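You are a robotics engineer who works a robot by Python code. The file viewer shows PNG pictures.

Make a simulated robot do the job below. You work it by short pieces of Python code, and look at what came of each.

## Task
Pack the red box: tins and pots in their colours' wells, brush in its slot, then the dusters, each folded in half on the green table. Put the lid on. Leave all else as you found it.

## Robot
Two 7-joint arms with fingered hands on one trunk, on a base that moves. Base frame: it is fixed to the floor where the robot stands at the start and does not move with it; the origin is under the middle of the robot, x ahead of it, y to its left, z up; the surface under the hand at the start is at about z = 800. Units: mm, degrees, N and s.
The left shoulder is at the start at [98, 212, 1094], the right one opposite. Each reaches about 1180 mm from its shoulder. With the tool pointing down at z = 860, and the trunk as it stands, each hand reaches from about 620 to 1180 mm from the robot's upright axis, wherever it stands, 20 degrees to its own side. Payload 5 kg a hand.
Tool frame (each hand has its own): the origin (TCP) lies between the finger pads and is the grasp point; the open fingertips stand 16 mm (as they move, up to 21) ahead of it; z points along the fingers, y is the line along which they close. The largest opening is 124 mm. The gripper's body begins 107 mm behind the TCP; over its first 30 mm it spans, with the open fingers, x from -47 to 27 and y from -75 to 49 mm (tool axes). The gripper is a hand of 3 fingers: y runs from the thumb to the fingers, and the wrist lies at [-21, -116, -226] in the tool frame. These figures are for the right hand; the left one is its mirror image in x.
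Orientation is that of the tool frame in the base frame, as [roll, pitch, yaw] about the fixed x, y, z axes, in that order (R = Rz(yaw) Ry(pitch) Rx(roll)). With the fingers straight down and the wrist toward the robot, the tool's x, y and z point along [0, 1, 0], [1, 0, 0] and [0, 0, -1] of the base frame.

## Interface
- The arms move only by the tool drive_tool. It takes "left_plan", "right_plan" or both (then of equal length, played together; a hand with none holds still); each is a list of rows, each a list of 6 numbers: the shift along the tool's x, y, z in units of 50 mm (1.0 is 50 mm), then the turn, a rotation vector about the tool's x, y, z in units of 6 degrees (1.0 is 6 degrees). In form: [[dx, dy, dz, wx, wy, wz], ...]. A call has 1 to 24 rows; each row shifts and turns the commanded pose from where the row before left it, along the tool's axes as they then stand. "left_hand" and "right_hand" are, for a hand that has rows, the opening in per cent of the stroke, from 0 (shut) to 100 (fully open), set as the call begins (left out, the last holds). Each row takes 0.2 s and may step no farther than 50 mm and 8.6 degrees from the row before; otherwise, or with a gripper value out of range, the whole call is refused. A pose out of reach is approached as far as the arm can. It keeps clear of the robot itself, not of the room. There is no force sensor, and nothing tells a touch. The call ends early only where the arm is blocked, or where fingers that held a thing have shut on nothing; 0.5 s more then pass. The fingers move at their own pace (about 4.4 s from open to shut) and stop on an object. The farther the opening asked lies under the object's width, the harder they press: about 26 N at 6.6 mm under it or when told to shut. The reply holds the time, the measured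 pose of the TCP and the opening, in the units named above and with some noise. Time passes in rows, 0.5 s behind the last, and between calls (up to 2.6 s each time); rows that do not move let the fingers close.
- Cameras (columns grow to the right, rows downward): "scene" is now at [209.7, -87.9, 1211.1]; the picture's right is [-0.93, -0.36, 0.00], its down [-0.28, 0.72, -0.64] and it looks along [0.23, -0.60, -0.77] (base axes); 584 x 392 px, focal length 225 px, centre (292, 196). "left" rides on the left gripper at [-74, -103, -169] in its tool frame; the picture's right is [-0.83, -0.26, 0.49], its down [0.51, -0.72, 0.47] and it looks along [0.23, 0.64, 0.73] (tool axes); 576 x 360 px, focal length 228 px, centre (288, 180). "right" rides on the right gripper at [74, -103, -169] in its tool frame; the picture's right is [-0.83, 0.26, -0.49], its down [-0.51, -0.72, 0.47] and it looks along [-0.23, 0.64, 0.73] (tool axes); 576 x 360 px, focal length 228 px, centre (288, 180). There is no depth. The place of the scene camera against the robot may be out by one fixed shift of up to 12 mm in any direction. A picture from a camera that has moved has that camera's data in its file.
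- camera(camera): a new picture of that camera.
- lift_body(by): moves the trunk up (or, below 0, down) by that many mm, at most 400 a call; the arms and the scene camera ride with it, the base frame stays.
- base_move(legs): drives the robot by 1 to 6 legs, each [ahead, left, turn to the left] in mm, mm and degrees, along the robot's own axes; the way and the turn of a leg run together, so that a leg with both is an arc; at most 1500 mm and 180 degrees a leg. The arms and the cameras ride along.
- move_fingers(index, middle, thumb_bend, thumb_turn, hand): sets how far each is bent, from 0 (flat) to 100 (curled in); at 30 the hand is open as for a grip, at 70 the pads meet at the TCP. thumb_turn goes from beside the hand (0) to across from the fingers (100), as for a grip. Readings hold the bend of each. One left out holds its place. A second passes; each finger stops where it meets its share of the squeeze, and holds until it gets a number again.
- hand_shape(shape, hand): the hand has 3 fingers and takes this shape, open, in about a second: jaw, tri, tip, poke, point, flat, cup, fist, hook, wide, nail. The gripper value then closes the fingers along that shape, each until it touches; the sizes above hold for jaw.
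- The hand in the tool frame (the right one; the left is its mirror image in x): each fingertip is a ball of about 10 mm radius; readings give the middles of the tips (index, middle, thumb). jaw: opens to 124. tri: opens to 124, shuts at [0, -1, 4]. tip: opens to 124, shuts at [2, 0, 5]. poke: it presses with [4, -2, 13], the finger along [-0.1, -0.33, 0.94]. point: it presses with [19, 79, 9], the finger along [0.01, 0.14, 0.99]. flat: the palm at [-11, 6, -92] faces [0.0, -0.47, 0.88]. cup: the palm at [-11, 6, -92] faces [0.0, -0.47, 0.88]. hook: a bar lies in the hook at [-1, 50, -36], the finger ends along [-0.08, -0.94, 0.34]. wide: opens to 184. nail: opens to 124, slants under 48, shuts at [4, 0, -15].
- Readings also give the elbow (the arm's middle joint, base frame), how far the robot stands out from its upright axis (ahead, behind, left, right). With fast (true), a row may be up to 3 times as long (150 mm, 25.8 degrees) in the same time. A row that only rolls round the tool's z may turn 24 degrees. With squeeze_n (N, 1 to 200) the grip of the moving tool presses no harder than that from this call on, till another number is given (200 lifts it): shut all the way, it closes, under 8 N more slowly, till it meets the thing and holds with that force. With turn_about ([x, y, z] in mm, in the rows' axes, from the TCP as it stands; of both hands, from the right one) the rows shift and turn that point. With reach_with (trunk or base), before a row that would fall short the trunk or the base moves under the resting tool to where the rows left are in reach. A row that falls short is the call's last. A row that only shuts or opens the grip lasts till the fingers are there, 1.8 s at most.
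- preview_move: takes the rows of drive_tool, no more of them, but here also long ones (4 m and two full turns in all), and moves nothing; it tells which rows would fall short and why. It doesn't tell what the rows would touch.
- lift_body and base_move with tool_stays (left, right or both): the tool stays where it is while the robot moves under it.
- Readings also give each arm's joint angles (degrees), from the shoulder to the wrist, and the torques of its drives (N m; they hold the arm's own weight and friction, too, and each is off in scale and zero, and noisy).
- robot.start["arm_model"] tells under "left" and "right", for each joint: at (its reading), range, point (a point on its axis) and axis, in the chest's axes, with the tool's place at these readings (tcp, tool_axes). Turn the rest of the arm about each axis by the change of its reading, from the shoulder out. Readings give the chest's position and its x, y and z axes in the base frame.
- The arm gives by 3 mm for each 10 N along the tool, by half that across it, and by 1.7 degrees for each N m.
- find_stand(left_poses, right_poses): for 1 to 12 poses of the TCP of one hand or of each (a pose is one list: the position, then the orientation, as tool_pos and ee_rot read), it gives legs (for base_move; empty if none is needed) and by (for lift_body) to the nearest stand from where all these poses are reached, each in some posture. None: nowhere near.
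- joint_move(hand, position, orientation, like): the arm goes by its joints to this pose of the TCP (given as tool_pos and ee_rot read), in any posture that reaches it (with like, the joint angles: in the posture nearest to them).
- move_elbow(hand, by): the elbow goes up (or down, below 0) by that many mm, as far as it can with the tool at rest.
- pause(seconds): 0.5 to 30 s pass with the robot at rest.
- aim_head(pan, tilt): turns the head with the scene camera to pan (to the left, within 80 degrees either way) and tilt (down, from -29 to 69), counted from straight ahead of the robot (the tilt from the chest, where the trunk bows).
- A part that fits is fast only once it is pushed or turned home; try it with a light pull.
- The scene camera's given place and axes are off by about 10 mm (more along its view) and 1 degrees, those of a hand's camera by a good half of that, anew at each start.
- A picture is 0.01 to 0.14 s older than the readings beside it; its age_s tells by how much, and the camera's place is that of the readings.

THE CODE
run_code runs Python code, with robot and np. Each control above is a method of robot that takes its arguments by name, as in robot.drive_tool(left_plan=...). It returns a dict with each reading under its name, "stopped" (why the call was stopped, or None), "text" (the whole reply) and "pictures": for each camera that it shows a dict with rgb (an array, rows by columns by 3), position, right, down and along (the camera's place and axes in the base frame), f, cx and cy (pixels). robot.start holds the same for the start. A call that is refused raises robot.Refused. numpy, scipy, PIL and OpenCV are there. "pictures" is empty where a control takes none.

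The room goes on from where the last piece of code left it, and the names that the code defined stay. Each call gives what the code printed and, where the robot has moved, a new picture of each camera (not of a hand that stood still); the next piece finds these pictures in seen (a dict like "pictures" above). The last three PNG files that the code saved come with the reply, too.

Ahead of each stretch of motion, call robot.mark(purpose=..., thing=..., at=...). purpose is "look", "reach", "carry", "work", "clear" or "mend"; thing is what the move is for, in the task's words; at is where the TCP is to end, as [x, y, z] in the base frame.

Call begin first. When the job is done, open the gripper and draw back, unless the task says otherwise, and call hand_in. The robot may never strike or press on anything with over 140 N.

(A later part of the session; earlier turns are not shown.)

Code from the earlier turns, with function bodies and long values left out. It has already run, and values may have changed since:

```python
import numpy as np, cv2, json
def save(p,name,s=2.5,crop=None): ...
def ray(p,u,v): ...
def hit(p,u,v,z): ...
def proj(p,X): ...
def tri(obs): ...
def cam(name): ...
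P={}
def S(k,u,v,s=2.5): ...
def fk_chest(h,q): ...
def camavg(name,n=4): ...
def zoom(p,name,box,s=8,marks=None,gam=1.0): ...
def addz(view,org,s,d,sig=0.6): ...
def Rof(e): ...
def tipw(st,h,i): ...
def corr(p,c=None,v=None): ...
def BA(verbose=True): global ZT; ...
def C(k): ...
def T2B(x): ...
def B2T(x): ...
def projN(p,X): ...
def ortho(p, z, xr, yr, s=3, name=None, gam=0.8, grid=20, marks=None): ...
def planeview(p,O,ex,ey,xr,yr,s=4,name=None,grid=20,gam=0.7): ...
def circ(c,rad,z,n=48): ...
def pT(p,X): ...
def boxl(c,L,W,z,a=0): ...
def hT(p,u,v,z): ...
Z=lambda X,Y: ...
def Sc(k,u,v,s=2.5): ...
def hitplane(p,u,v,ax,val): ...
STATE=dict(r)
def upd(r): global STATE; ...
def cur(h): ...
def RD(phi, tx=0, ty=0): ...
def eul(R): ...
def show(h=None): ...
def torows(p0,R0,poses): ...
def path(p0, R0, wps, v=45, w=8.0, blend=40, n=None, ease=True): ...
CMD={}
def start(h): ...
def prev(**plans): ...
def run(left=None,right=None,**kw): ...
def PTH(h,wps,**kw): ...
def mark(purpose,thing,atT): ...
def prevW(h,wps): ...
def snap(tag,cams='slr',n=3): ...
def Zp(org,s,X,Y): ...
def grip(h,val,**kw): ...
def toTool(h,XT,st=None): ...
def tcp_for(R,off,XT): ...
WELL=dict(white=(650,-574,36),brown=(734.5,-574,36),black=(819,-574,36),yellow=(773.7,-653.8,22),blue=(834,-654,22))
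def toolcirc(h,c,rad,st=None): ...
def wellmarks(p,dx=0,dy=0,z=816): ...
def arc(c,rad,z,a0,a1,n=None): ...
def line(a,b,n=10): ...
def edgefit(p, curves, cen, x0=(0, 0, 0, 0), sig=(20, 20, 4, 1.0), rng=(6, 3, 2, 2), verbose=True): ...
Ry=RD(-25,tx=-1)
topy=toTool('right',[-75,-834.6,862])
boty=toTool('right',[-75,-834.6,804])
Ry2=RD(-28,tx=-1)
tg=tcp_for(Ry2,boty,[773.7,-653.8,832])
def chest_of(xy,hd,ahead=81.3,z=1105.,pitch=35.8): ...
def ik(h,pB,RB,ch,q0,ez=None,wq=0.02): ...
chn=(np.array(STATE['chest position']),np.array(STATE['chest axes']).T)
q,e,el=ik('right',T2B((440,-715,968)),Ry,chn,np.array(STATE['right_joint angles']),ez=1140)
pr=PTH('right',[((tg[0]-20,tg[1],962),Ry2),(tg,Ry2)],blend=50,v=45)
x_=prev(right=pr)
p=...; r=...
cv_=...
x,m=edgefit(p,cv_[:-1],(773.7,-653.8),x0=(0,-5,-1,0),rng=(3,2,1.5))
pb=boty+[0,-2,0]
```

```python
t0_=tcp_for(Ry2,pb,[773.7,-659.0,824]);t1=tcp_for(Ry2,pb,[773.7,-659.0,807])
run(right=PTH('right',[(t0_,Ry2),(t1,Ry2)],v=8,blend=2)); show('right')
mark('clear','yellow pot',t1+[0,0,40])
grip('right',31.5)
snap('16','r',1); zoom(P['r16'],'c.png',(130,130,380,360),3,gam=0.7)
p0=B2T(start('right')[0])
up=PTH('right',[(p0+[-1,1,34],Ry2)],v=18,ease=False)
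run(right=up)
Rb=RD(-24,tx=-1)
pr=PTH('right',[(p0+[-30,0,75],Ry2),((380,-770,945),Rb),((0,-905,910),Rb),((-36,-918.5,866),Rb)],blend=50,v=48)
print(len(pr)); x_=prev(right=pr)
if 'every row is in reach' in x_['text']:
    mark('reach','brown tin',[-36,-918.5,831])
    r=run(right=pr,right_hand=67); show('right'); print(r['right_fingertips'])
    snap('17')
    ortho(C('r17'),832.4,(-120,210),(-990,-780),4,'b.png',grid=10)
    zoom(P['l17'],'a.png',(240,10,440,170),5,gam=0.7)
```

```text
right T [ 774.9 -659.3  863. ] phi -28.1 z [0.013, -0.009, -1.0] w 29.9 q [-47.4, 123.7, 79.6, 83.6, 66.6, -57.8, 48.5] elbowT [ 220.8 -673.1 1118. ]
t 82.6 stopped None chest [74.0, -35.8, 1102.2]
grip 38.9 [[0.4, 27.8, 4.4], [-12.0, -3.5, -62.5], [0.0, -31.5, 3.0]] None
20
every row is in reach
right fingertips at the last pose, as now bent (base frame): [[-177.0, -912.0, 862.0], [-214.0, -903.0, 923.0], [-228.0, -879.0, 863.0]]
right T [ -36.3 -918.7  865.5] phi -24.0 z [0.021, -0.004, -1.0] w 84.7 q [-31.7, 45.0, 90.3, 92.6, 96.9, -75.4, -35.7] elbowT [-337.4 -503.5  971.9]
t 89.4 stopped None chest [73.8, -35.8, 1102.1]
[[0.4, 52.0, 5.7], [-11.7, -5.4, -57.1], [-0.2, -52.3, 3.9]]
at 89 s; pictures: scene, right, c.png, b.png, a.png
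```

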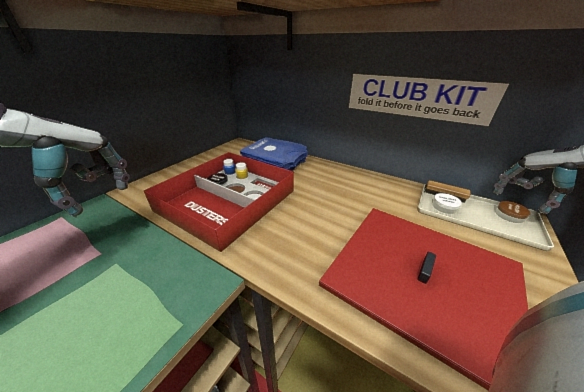

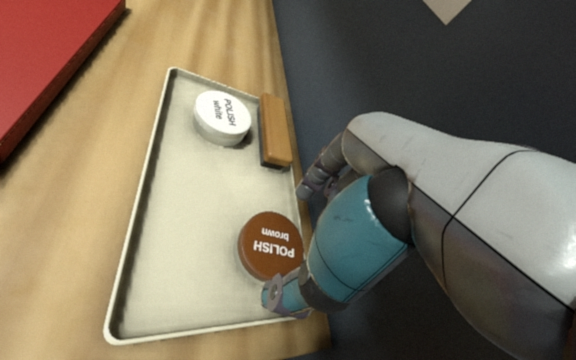

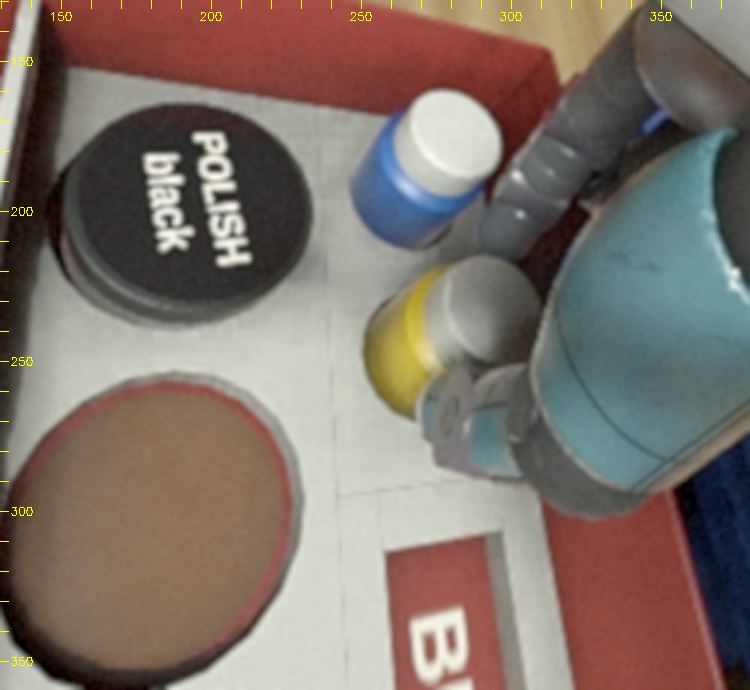

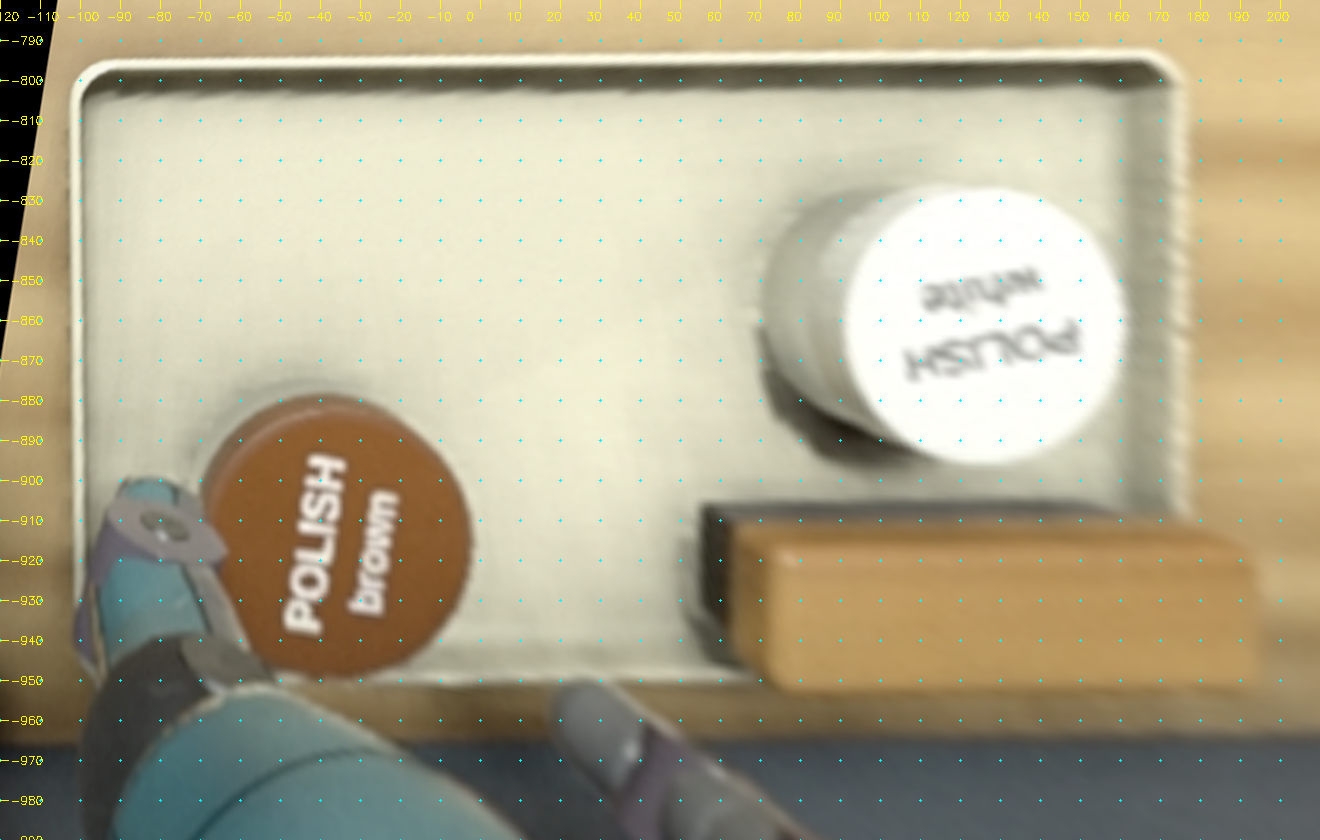

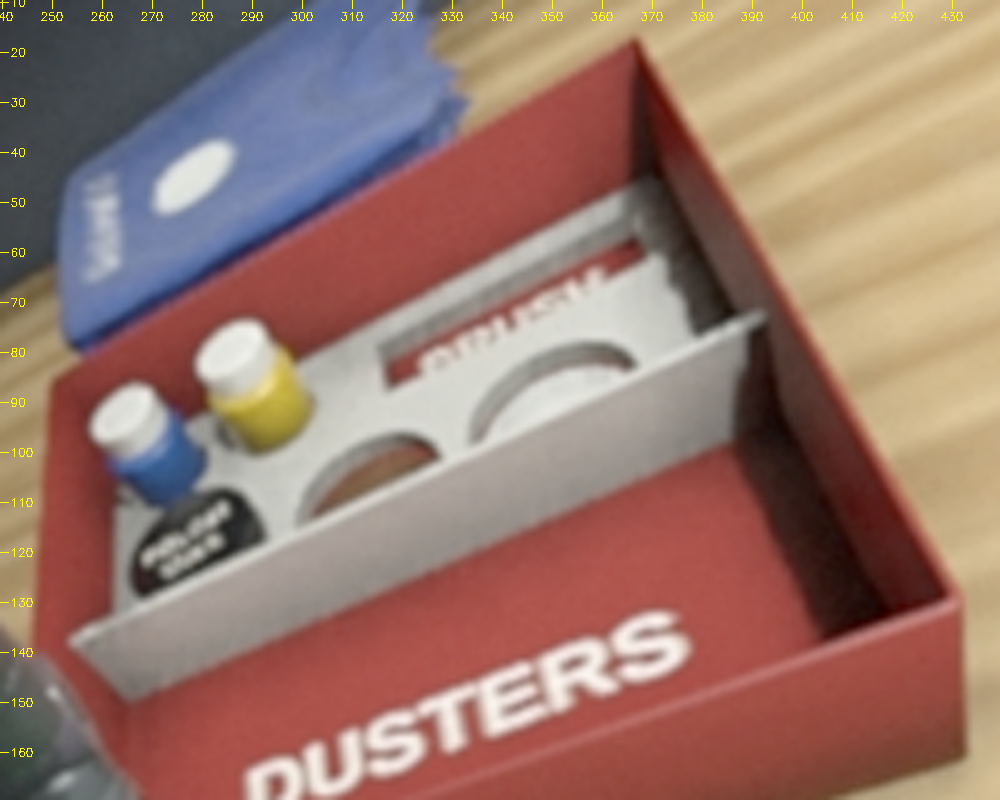

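```python
run(right=PTH('right',[((-35.8,-916.5,831),Rb)],v=15)); show('right')
grip('right',0,squeeze_n=14)
snap('18','r',2)
ortho(C('r18'),832.4,(-100,30),(-970,-860),5,'b.png',grid=10,marks=[circ((-35.5,-916),33.5,0)]);
topb=toTool('right',[-35.5,-916,832.4]);botb=toTool('right',[-35.5,-916,804]);print(topb,botb)
if 60<STATE['right_grip_width']<68:
    Rb2=RD(-28,tx=-1)
    tg=tcp_for(Rb2,botb,[734.5,-579,860]);print(tg)
    pr=PTH('right',[((-32,-910,905),Rb),((380,-730,935),Rb),((tg[0]-25,tg[1]-8,928),Rb2),(tg,Rb2)],blend=45,v=47)
    print(len(pr)); x_=prev(right=pr)
    if 'every row is in reach' in x_['text']:
        mark('carry','brown tin',tg-[0,0,52])
        r=run(right=pr); show('right'); print(r['right_fingertips'])
        snap('19')
        p=C('r19')
        zoom(p,'a.png',(130,90,380,360),4,gam=0.7,marks=wellmarks(p,0,-5)+[projN(p,toolcirc('right',botb,33)),projN(p,toolcirc('right',topb,33.5))])
```

```text
right T [ -35.4 -916.5  831.3] phi -24.0 z [0.017, -0.005, -1.0] w 84.7 q [-30.1, 43.8, 86.6, 93.0, 95.6, -73.1, -36.8] elbowT [-338.4 -496.6  957.9]
t 90.6 stopped None chest [73.9, -35.8, 1102.1]
grip 62.9 [[0.3, 41.5, 4.7], [-11.8, -4.6, -65.0], [0.3, -42.4, 4.3]] None
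[ 0.3 -0.3 -1.3] [ 0.3 -0.8 27.1]
[ 734.6 -579.4  887.1]
21
every row is in reach
right fingertips at the last pose, as now bent (base frame): [[649.0, -728.0, 883.0], [605.0, -708.0, 952.0], [584.0, -676.0, 883.0]]
right T [ 734.4 -578.8  887.8] phi -27.6 z [0.012, -0.01, -1.0] w 62.6 q [-44.5, 121.1, 79.7, 97.9, 62.7, -64.8, 58.6] elbowT [ 198.8 -680.2 1130.2]
t 97.2 stopped None chest [73.9, -35.7, 1102.2]
[[0.3, 41.5, 4.7], [-12.0, -2.2, -71.1], [0.3, -42.4, 4.3]]
at 97 s; pictures: scene, right, b.png, a.png
```

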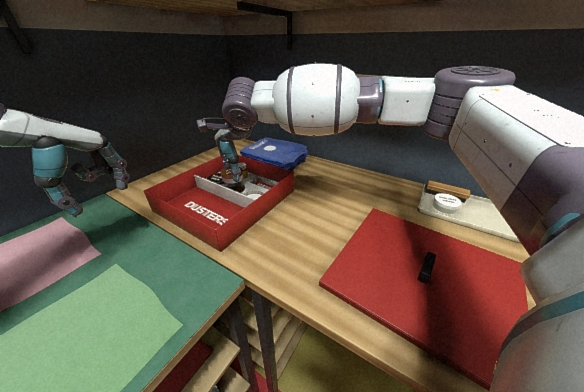

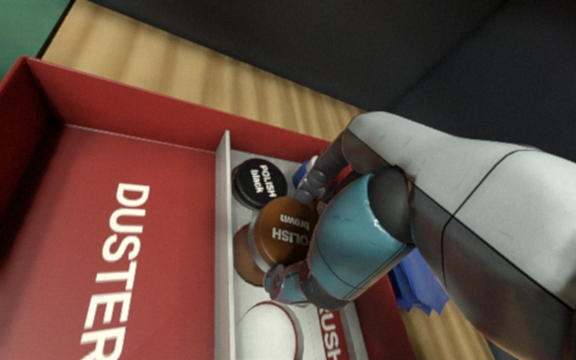

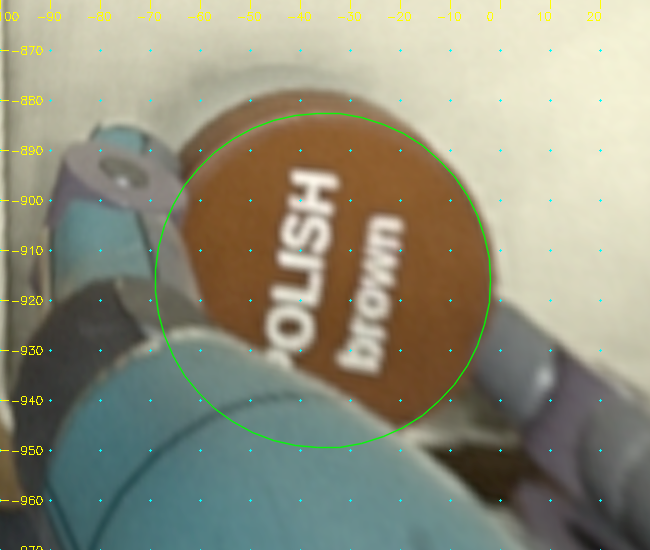

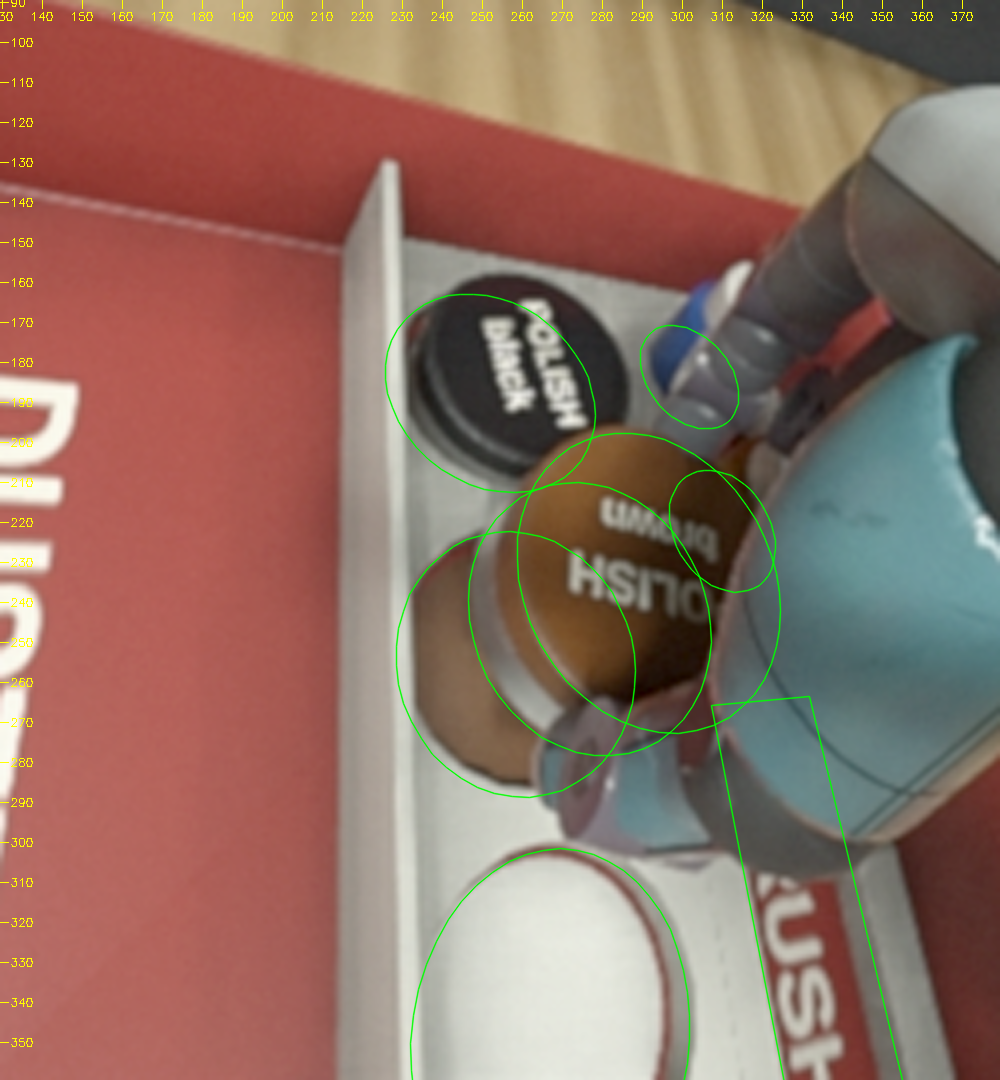

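```python
cv_=[arc(WELL['brown'],36,816,140,200),arc(WELL['brown'],36,816,25,45),arc(WELL['white'],36,816,-90,40),line((650,-634.5,816),(675,-634.5,816),5),line((640,-691.5,816),(670,-691.5,816),5)]
x,m=edgefit(p,cv_,(734.5,-574),x0=(1.5,-5.5,0,-0.5),sig=(20,20,2,0.5),rng=(3,2,1.5))
pb=botb+[0,1,0]
t0_=tcp_for(Rb2,pb,[734.5+x[0],-574+x[1],835]);t1=tcp_for(Rb2,pb,[734.5+x[0],-574+x[1],807.5]);print(t1)
if abs(x[0]-1.5)<2.5 and abs(x[1]+5.5)<2.5:
    run(right=PTH('right',[(t0_,Rb2),(t1,Rb2)],v=13,blend=5)); show('right')
    snap('20','r',2); p=C('r20')
    zoom(p,'a.png',(180,90,380,360),4,gam=0.7,marks=wellmarks(p,x[0],x[1],816+x[2]))
```

```text
fit [1.55, -7.11, 0.35, -0.44] med res 0.17431038957230294
[ 735.3 -581.   834.6]
right T [ 735. -580.  837.] phi -27.6 z [0.014, -0.011, -1.0] w 62.6 q [-48.2, 121.2, 78.7, 97.6, 59.2, -61.5, 61.0] elbowT [ 201.5 -680.7 1111.1]
t 98.9 stopped None chest [73.7, -35.5, 1101.4]
at 99 s; pictures: scene, right, a.png
```

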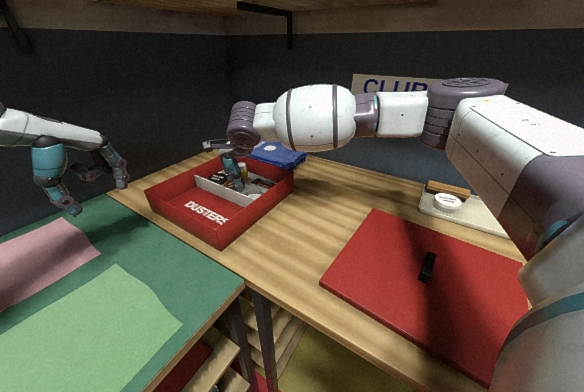

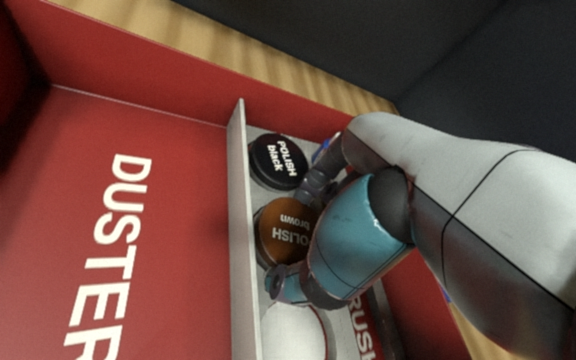

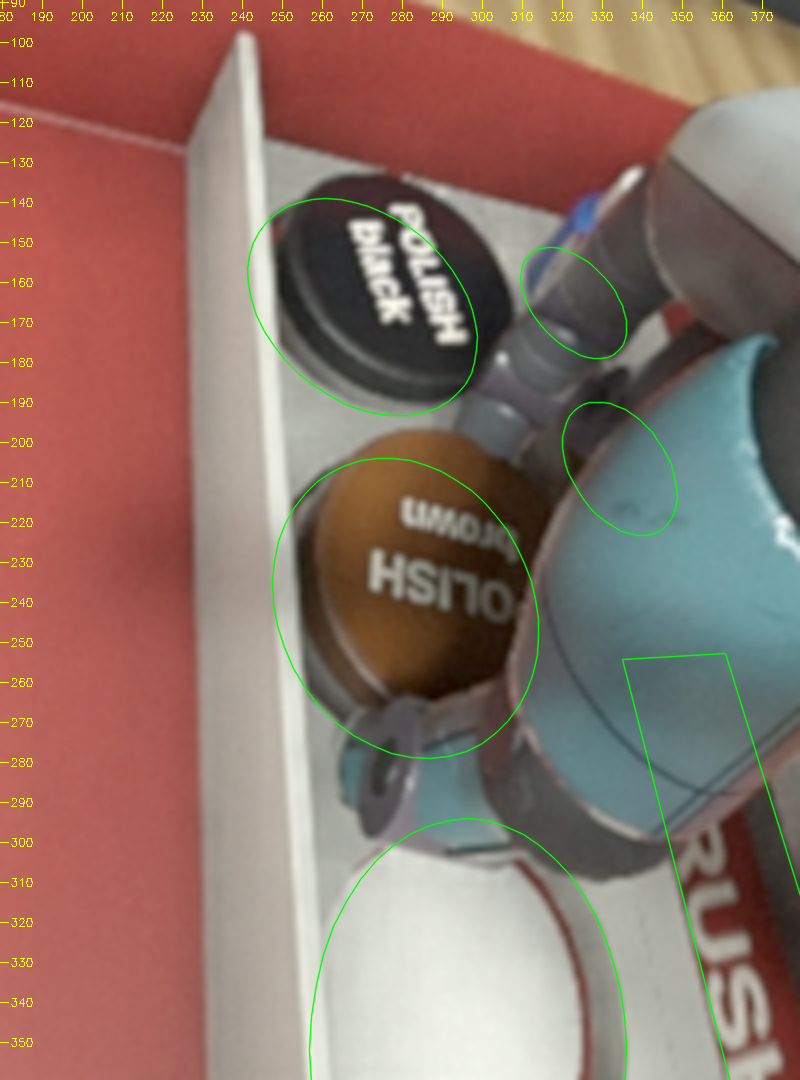

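```python
mark('clear','brown tin',t1+[0,0,60])
grip('right',57)
p0=B2T(start('right')[0])
run(right=PTH('right',[(p0+[0,0,45],Rb2)],v=20,ease=False))
pr=PTH('right',[(p0+[-20,-5,92],Rb2),((420,-720,930),Rb),((150,-850,905),Rb),((126.7,-861.5,866),Rb)],blend=45,v=48)
print(len(pr)); x_=prev(right=pr)
if 'every row is in reach' in x_['text']:
    mark('reach','white tin',[126.7,-861.5,831])
    r=run(right=pr,right_hand=67); show('right'); print(r['right_fingertips'])
    snap('21')
    ortho(C('r21'),832.4,(40,230),(-990,-780),5,'b.png',grid=10)
    zoom(P['l21'],'a.png',(240,10,440,170),5,gam=0.7)
```

```text
grip 70.8 [[-0.1, 45.0, 4.4], [-12.0, -2.2, -71.1], [-0.8, -47.0, 2.9]] None
17
every row is in reach
right fingertips at the last pose, as now bent (base frame): [[5.0, -895.0, 862.0], [-43.0, -877.0, 926.0], [-70.0, -844.0, 863.0]]
right T [ 126.3 -860.6  866.7] phi -23.8 z [0.018, -0.002, -1.0] w 80.9 q [-34.5, 51.1, 84.4, 107.4, 90.5, -66.0, -14.5] elbowT [-314.1 -542.2  996.8]
t 105.2 stopped None chest [73.7, -36.0, 1103.4]
[[0.4, 50.9, 4.3], [-12.4, -5.3, -57.2], [-0.2, -51.9, 3.6]]
at 105 s; pictures: scene, right, b.png, a.png
```

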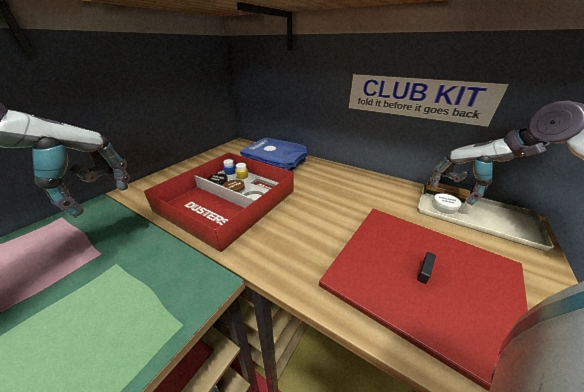

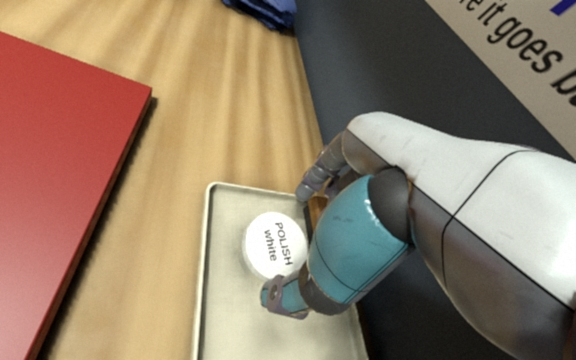

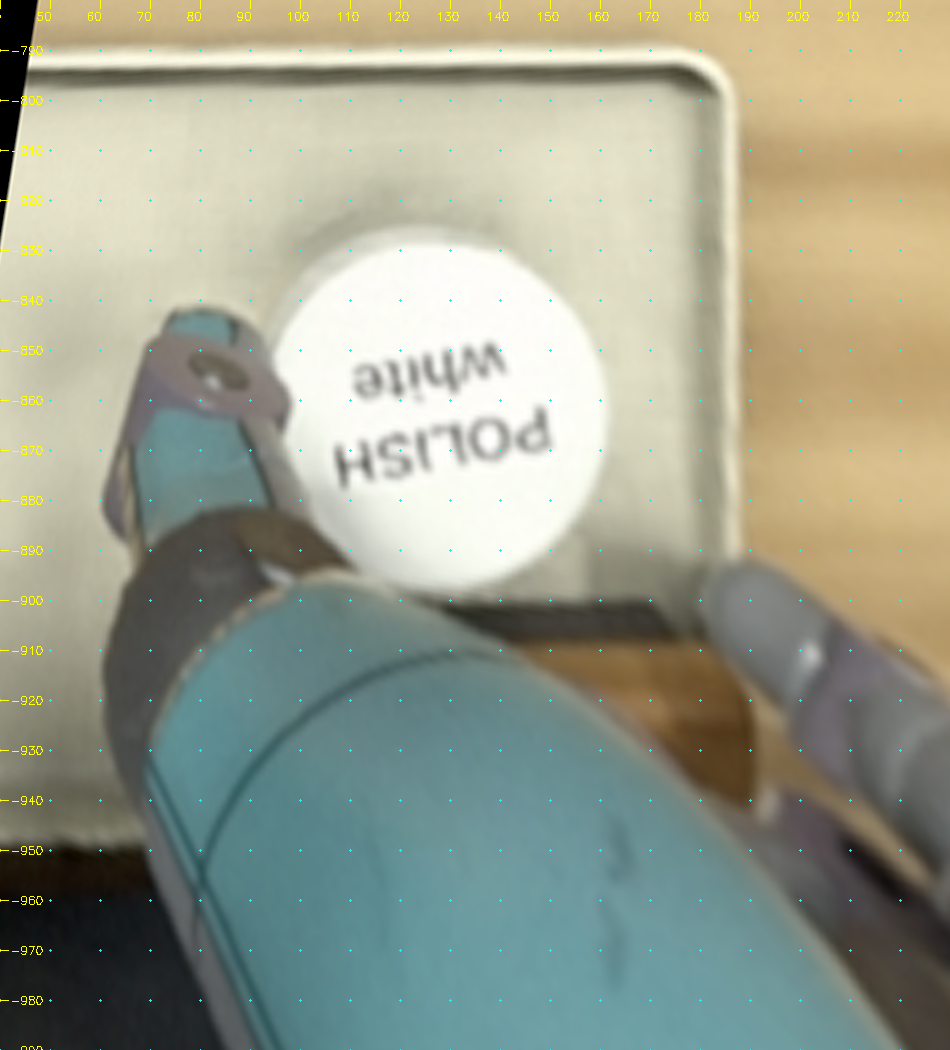

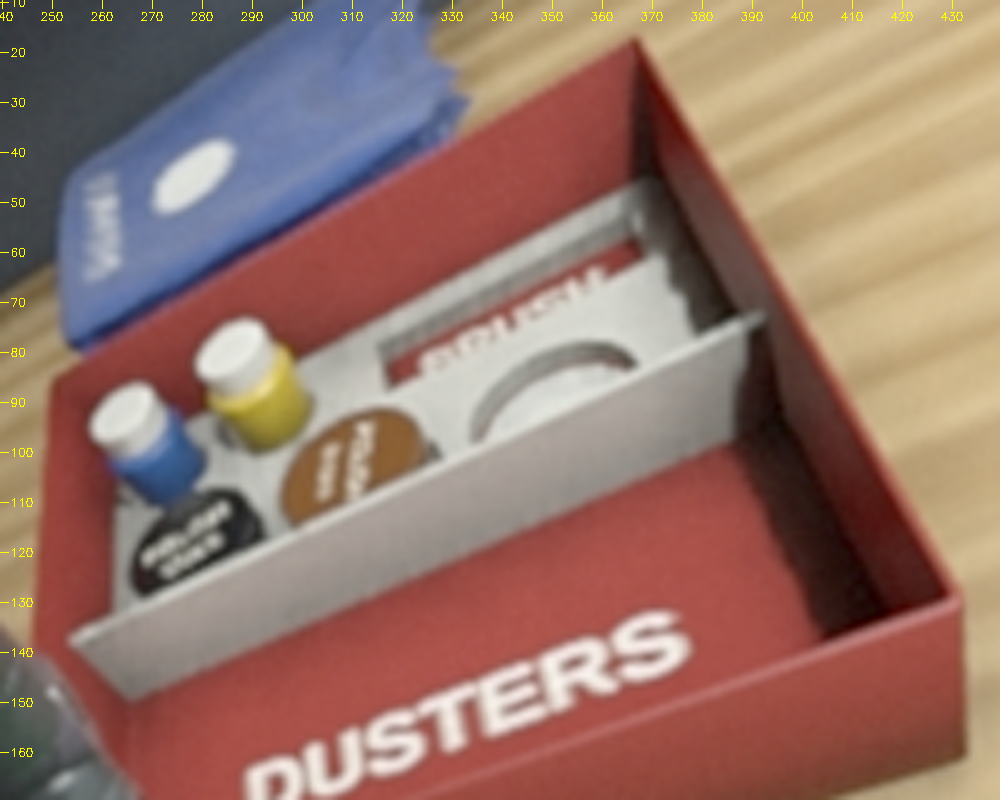

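```python
run(right=PTH('right',[((127.6,-863.4,830.5),Rb)],v=15)); show('right')
grip('right',0,squeeze_n=14)
snap('22','r',2)
ortho(C('r22'),832.4,(60,190),(-920,-810),5,'b.png',grid=10,marks=[circ((127.7,-863),33.5,0)]);
topw=toTool('right',[127.7,-863,832.4]);botw=toTool('right',[127.7,-863,804]);print(topw,botw)
if 60<STATE['right_grip_width']<68:
    Rb2=RD(-30,tx=-1)
    tg=tcp_for(Rb2,botw,[651.5,-580,860]);print(tg)
    pr=PTH('right',[((132,-858,905),Rb),((400,-720,935),Rb),((tg[0]-15,tg[1]-8,932),Rb2),(tg,Rb2)],blend=40,v=47)
    print(len(pr)); x_=prev(right=pr)
    if 'every row is in reach' in x_['text']:
        mark('carry','white tin',tg-[0,0,52])
        r=run(right=pr); show('right'); print(r['right_fingertips'])
        snap('23')
        p=C('r23')
        zoom(p,'a.png',(180,90,420,360),4,gam=0.7,marks=wellmarks(p,1.5,-6)+[projN(p,toolcirc('right',botw,33)),projN(p,toolcirc('right',topw,33.5))])
```

```text
right T [ 126.9 -863.   831.4] phi -23.8 z [0.015, -0.005, -1.0] w 80.9 q [-34.3, 50.6, 80.4, 106.9, 89.5, -62.4, -15.6] elbowT [-315.4 -539.2  991. ]
t 106.4 stopped None chest [73.8, -35.7, 1102.4]
grip 62.9 [[-0.4, 41.4, 5.0], [-12.4, -4.6, -62.8], [0.5, -43.3, 4.5]] None
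[ 0.3  0.5 -0.9] [ 0.2  0.  27.5]
[ 651.  -579.9  887.5]
16
every row is in reach
right fingertips at the last pose, as now bent (base frame): [[566.0, -714.0, 884.0], [522.0, -693.0, 951.0], [502.0, -660.0, 883.0]]
right T [ 650.8 -579.1  888.2] phi -29.8 z [0.013, -0.009, -1.0] w 61.5 q [-44.2, 111.9, 80.7, 110.2, 60.2, -68.9, 62.9] elbowT [ 125.2 -701.  1121.1]
t 111.6 stopped None chest [73.6, -36.2, 1102.0]
[[-0.4, 41.4, 5.0], [-11.9, -2.7, -70.2], [-0.6, -41.7, 2.5]]
at 112 s; pictures: scene, right, b.png, a.png
```

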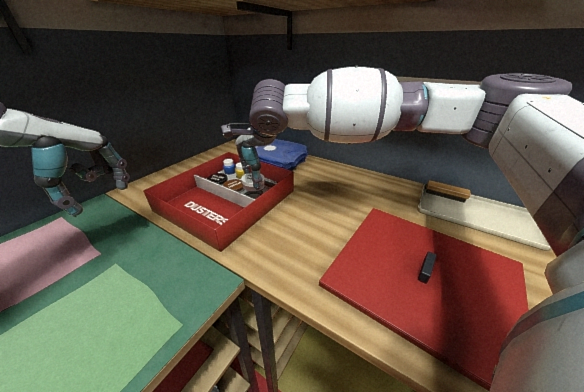

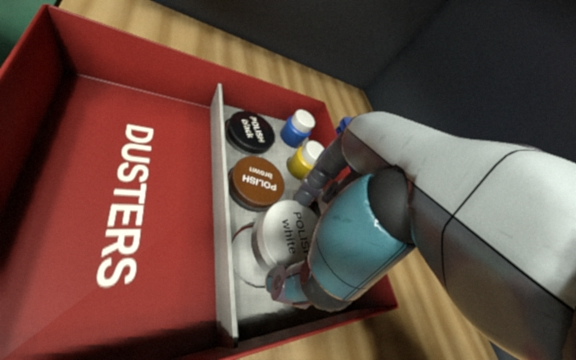

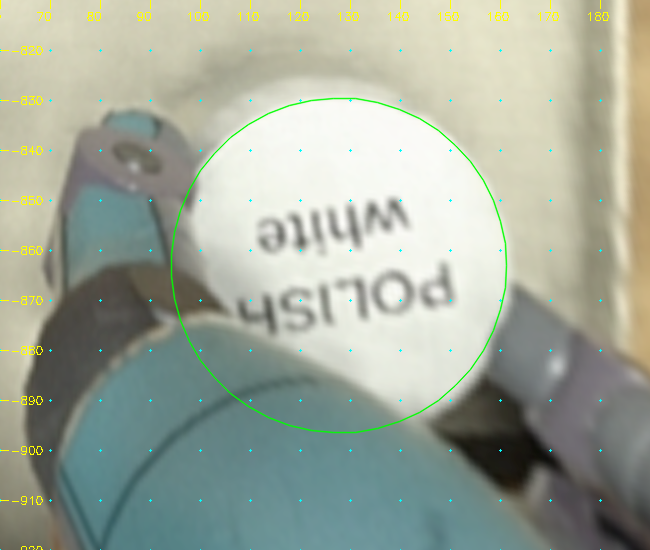

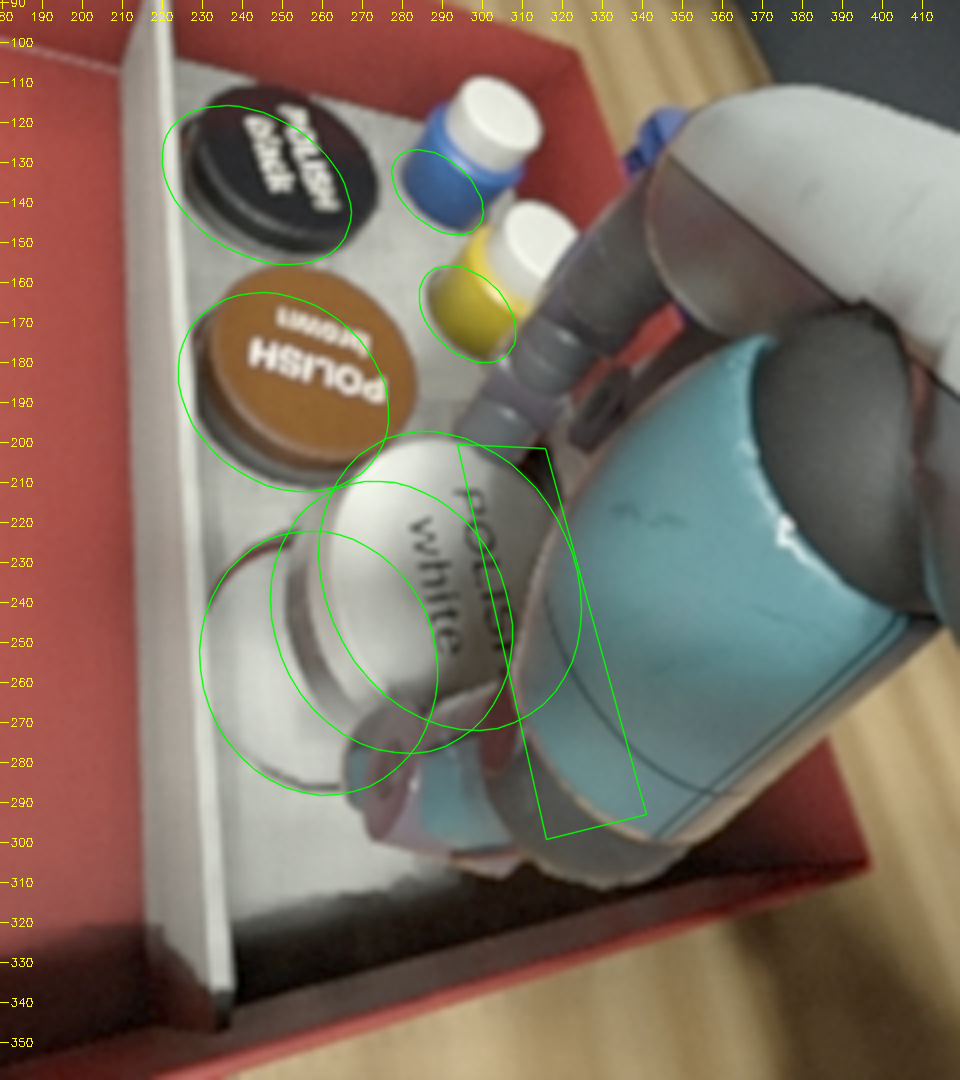

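```python
for k,n in (('r22','a.png'),('r23','b.png')):
    p=C(k); st=P[k]['st']
    zoom(p,n,(225,185,335,300),8,gam=1.3 if k=='r22' else 0.9,marks=[projN(p,toolcirc('right',botw,32.5,st)),projN(p,toolcirc('right',topw,33.5,st))])
p=C('r23')
cv_=[arc(WELL['white'],36,816,150,185),arc(WELL['white'],36,816,25,50),arc(WELL['brown'],36,816,150,185),arc(WELL['yellow'],22,816,90,180),line((620,-529,852),(840,-529,852),12)]
x,m=edgefit(p,cv_,(650,-574),x0=(1.5,-7,0,-0.5),sig=(20,20,1,0.5),rng=(2,1.5,1.5))
```

```text
fit [1.31, -4.57, 2.99, -0.95] med res 0.19156310826572076
at 112 s; pictures: a.png, b.png
```

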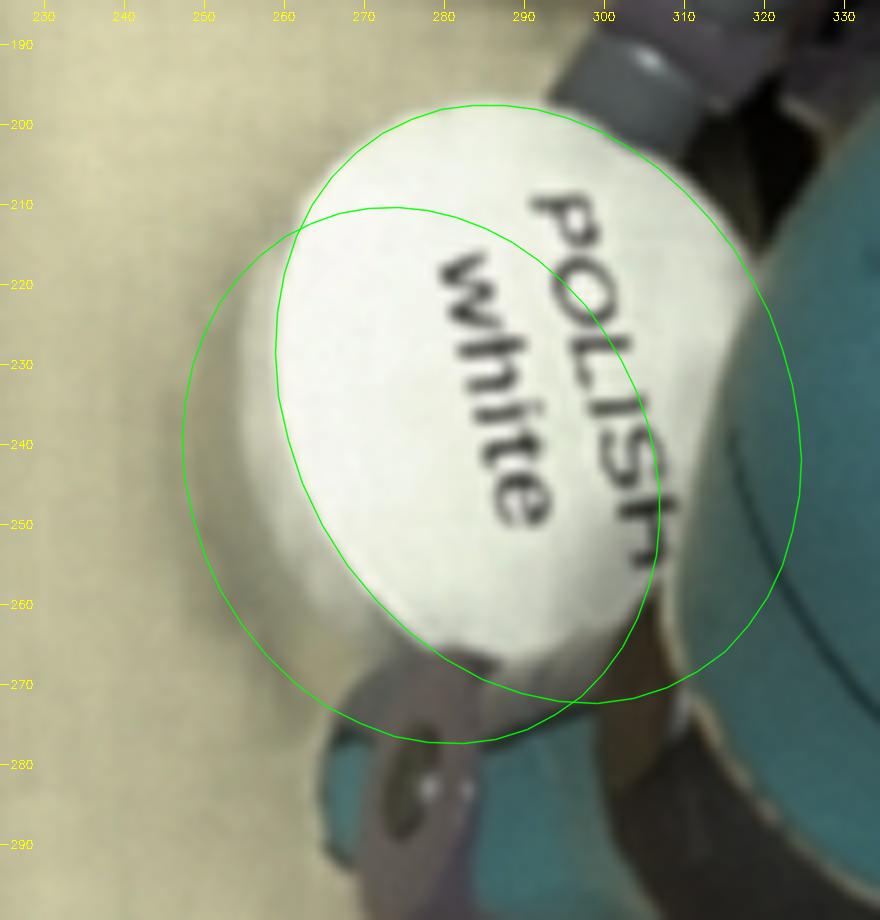

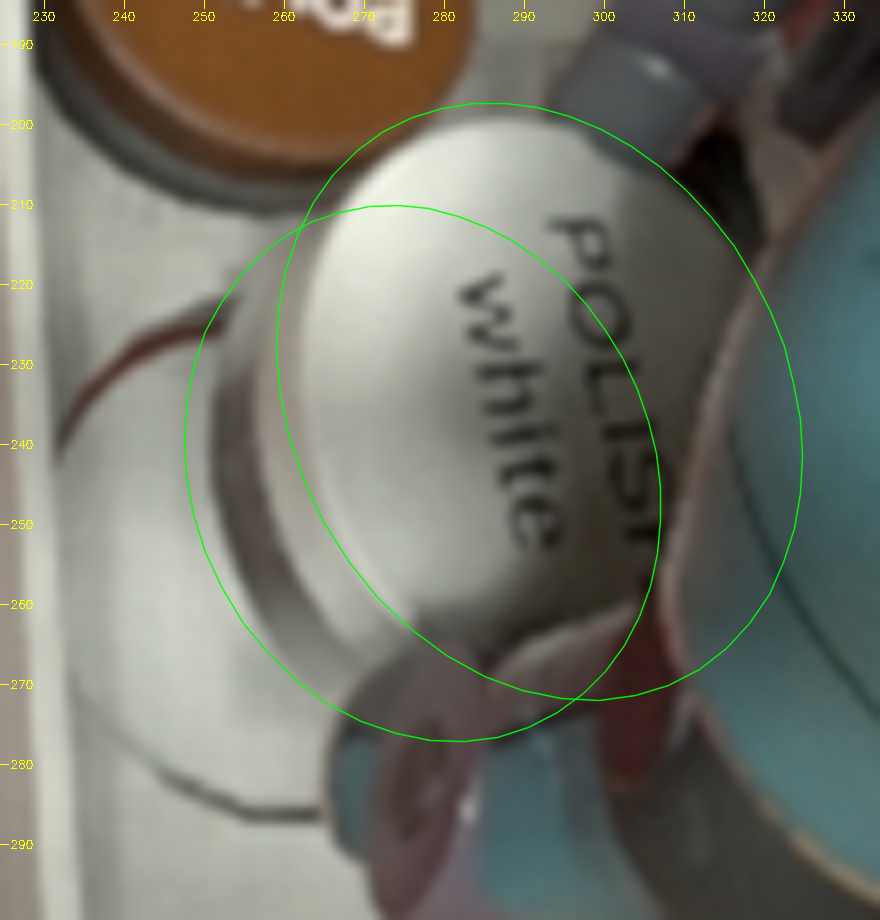

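```python
pb=botw+[-3.2,0,0]
t0_=tcp_for(Rb2,pb,[651.8,-580.3,835]);t1=tcp_for(Rb2,pb,[651.8,-580.3,807.5]);print(t1)
run(right=PTH('right',[(t0_,Rb2),(t1,Rb2)],v=13,blend=5)); show('right')
snap('24','rl',2); p=C('r24')
zoom(p,'a.png',(200,90,420,360),4,gam=0.7,marks=wellmarks(p,1.8,-6.3))
```

```text
[ 652.9 -577.4  835. ]
right T [ 652.7 -576.4  837.7] phi -29.8 z [0.016, -0.011, -1.0] w 61.5 q [-46.8, 112.4, 77.5, 110.2, 55.9, -65.0, 66.4] elbowT [ 130.3 -701.1 1109.9]
t 113.0 stopped None chest [73.7, -35.6, 1102.1]
at 113 s; pictures: scene, right, a.png
```

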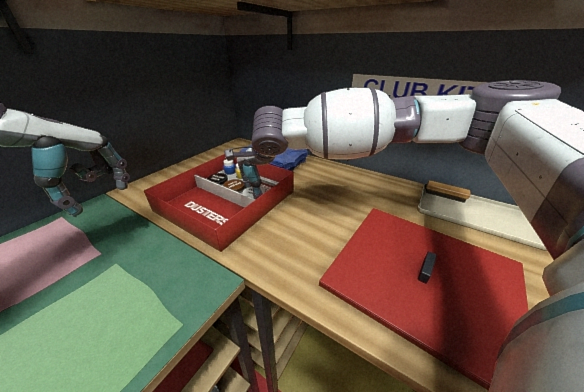

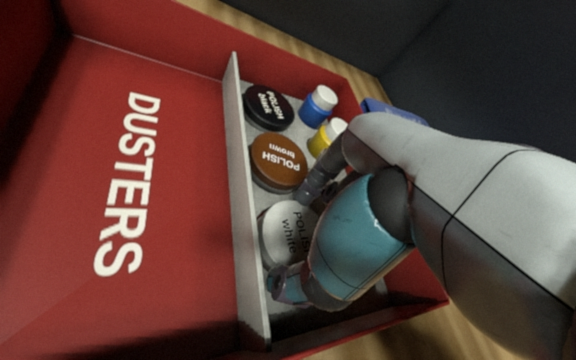

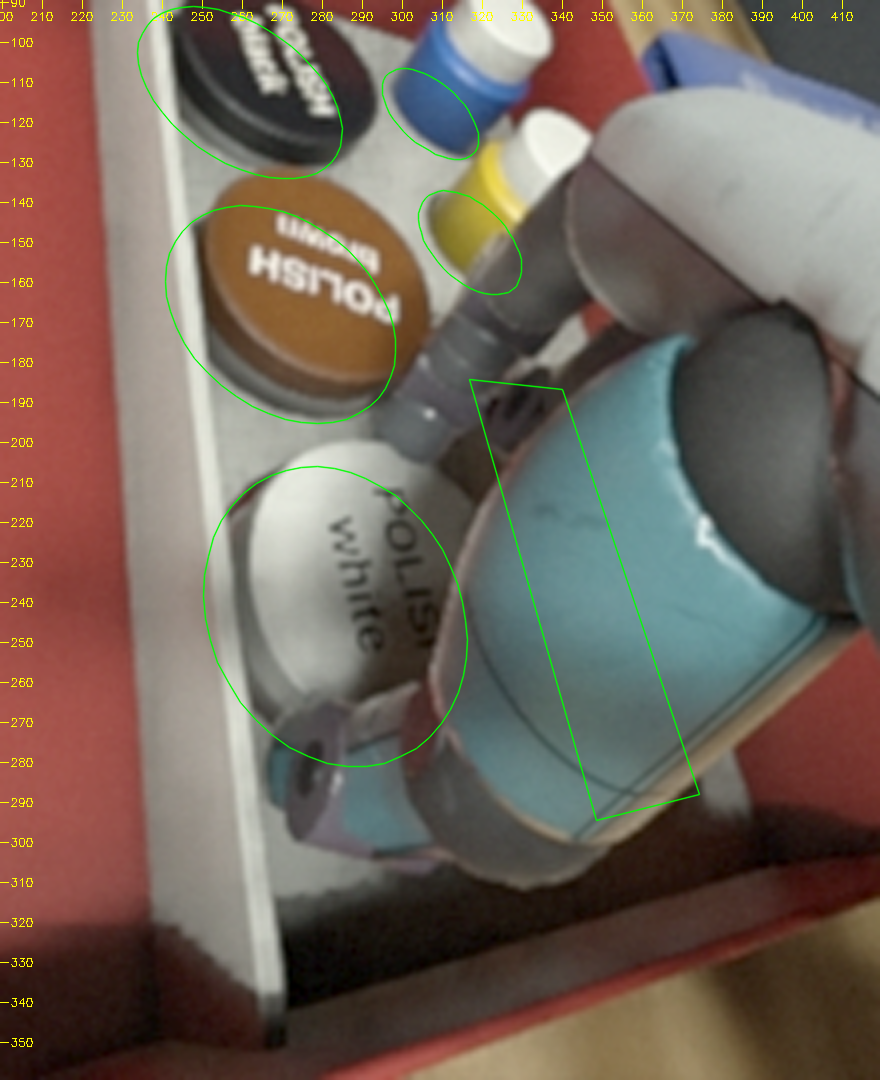

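```python
mark('clear','white tin',t1+[0,0,90])
grip('right',57)
p0=B2T(start('right')[0])
run(right=PTH('right',[(p0+[0,0,50],Rb2),(p0+[-15,-8,90],Rb2)],v=30,blend=15))
mark('reach','brush',[131,-933,835])
upd(robot.hand_shape(shape='wide',hand='right'))
Rbr=RD(1,ty=-10)
pr=PTH('right',[((420,-740,930),RD(-14,ty=-6)),((150,-905,905),Rbr),((131,-930,868),Rbr)],blend=45,v=48)
print(len(pr)); x_=prev(right=pr)
if 'every row is in reach' in x_['text']:
    r=run(right=pr,right_hand=74); show('right'); print(r['right_fingertips'])
    snap('25')
    ortho(C('r25'),838,(40,230),(-990,-860),6,'b.png',grid=10)
    zoom(P['s25'],'a.png',(400,130,540,240),8,gam=0.7)
    zoom(P['l25'],'c.png',(240,10,440,170),4,gam=0.7)
```

```text
grip 71.0 [[0.3, 44.9, 5.1], [-11.9, -2.7, -70.2], [-0.5, -46.5, 3.1]] None
15
every row is in reach
right fingertips at the last pose, as now bent (base frame): [[62.0, -942.0, 885.0], [53.0, -966.0, 887.0], [-140.0, -918.0, 886.0]]
right T [ 130.6 -929.5  867.8] phi 1.0 z [0.006, -0.17, -0.985] w 135.7 q [-32.9, 58.4, 83.3, 93.3, 100.3, -69.7, -50.2] elbowT [-272. -587. 1008.]
t 120.3 stopped None chest [73.7, -35.7, 1103.0]
[[7.6, 76.7, 0.9], [-16.0, 77.8, 2.2], [0.3, -78.2, -0.3]]
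at 120 s; pictures: scene, right, b.png, a.png, c.png
```

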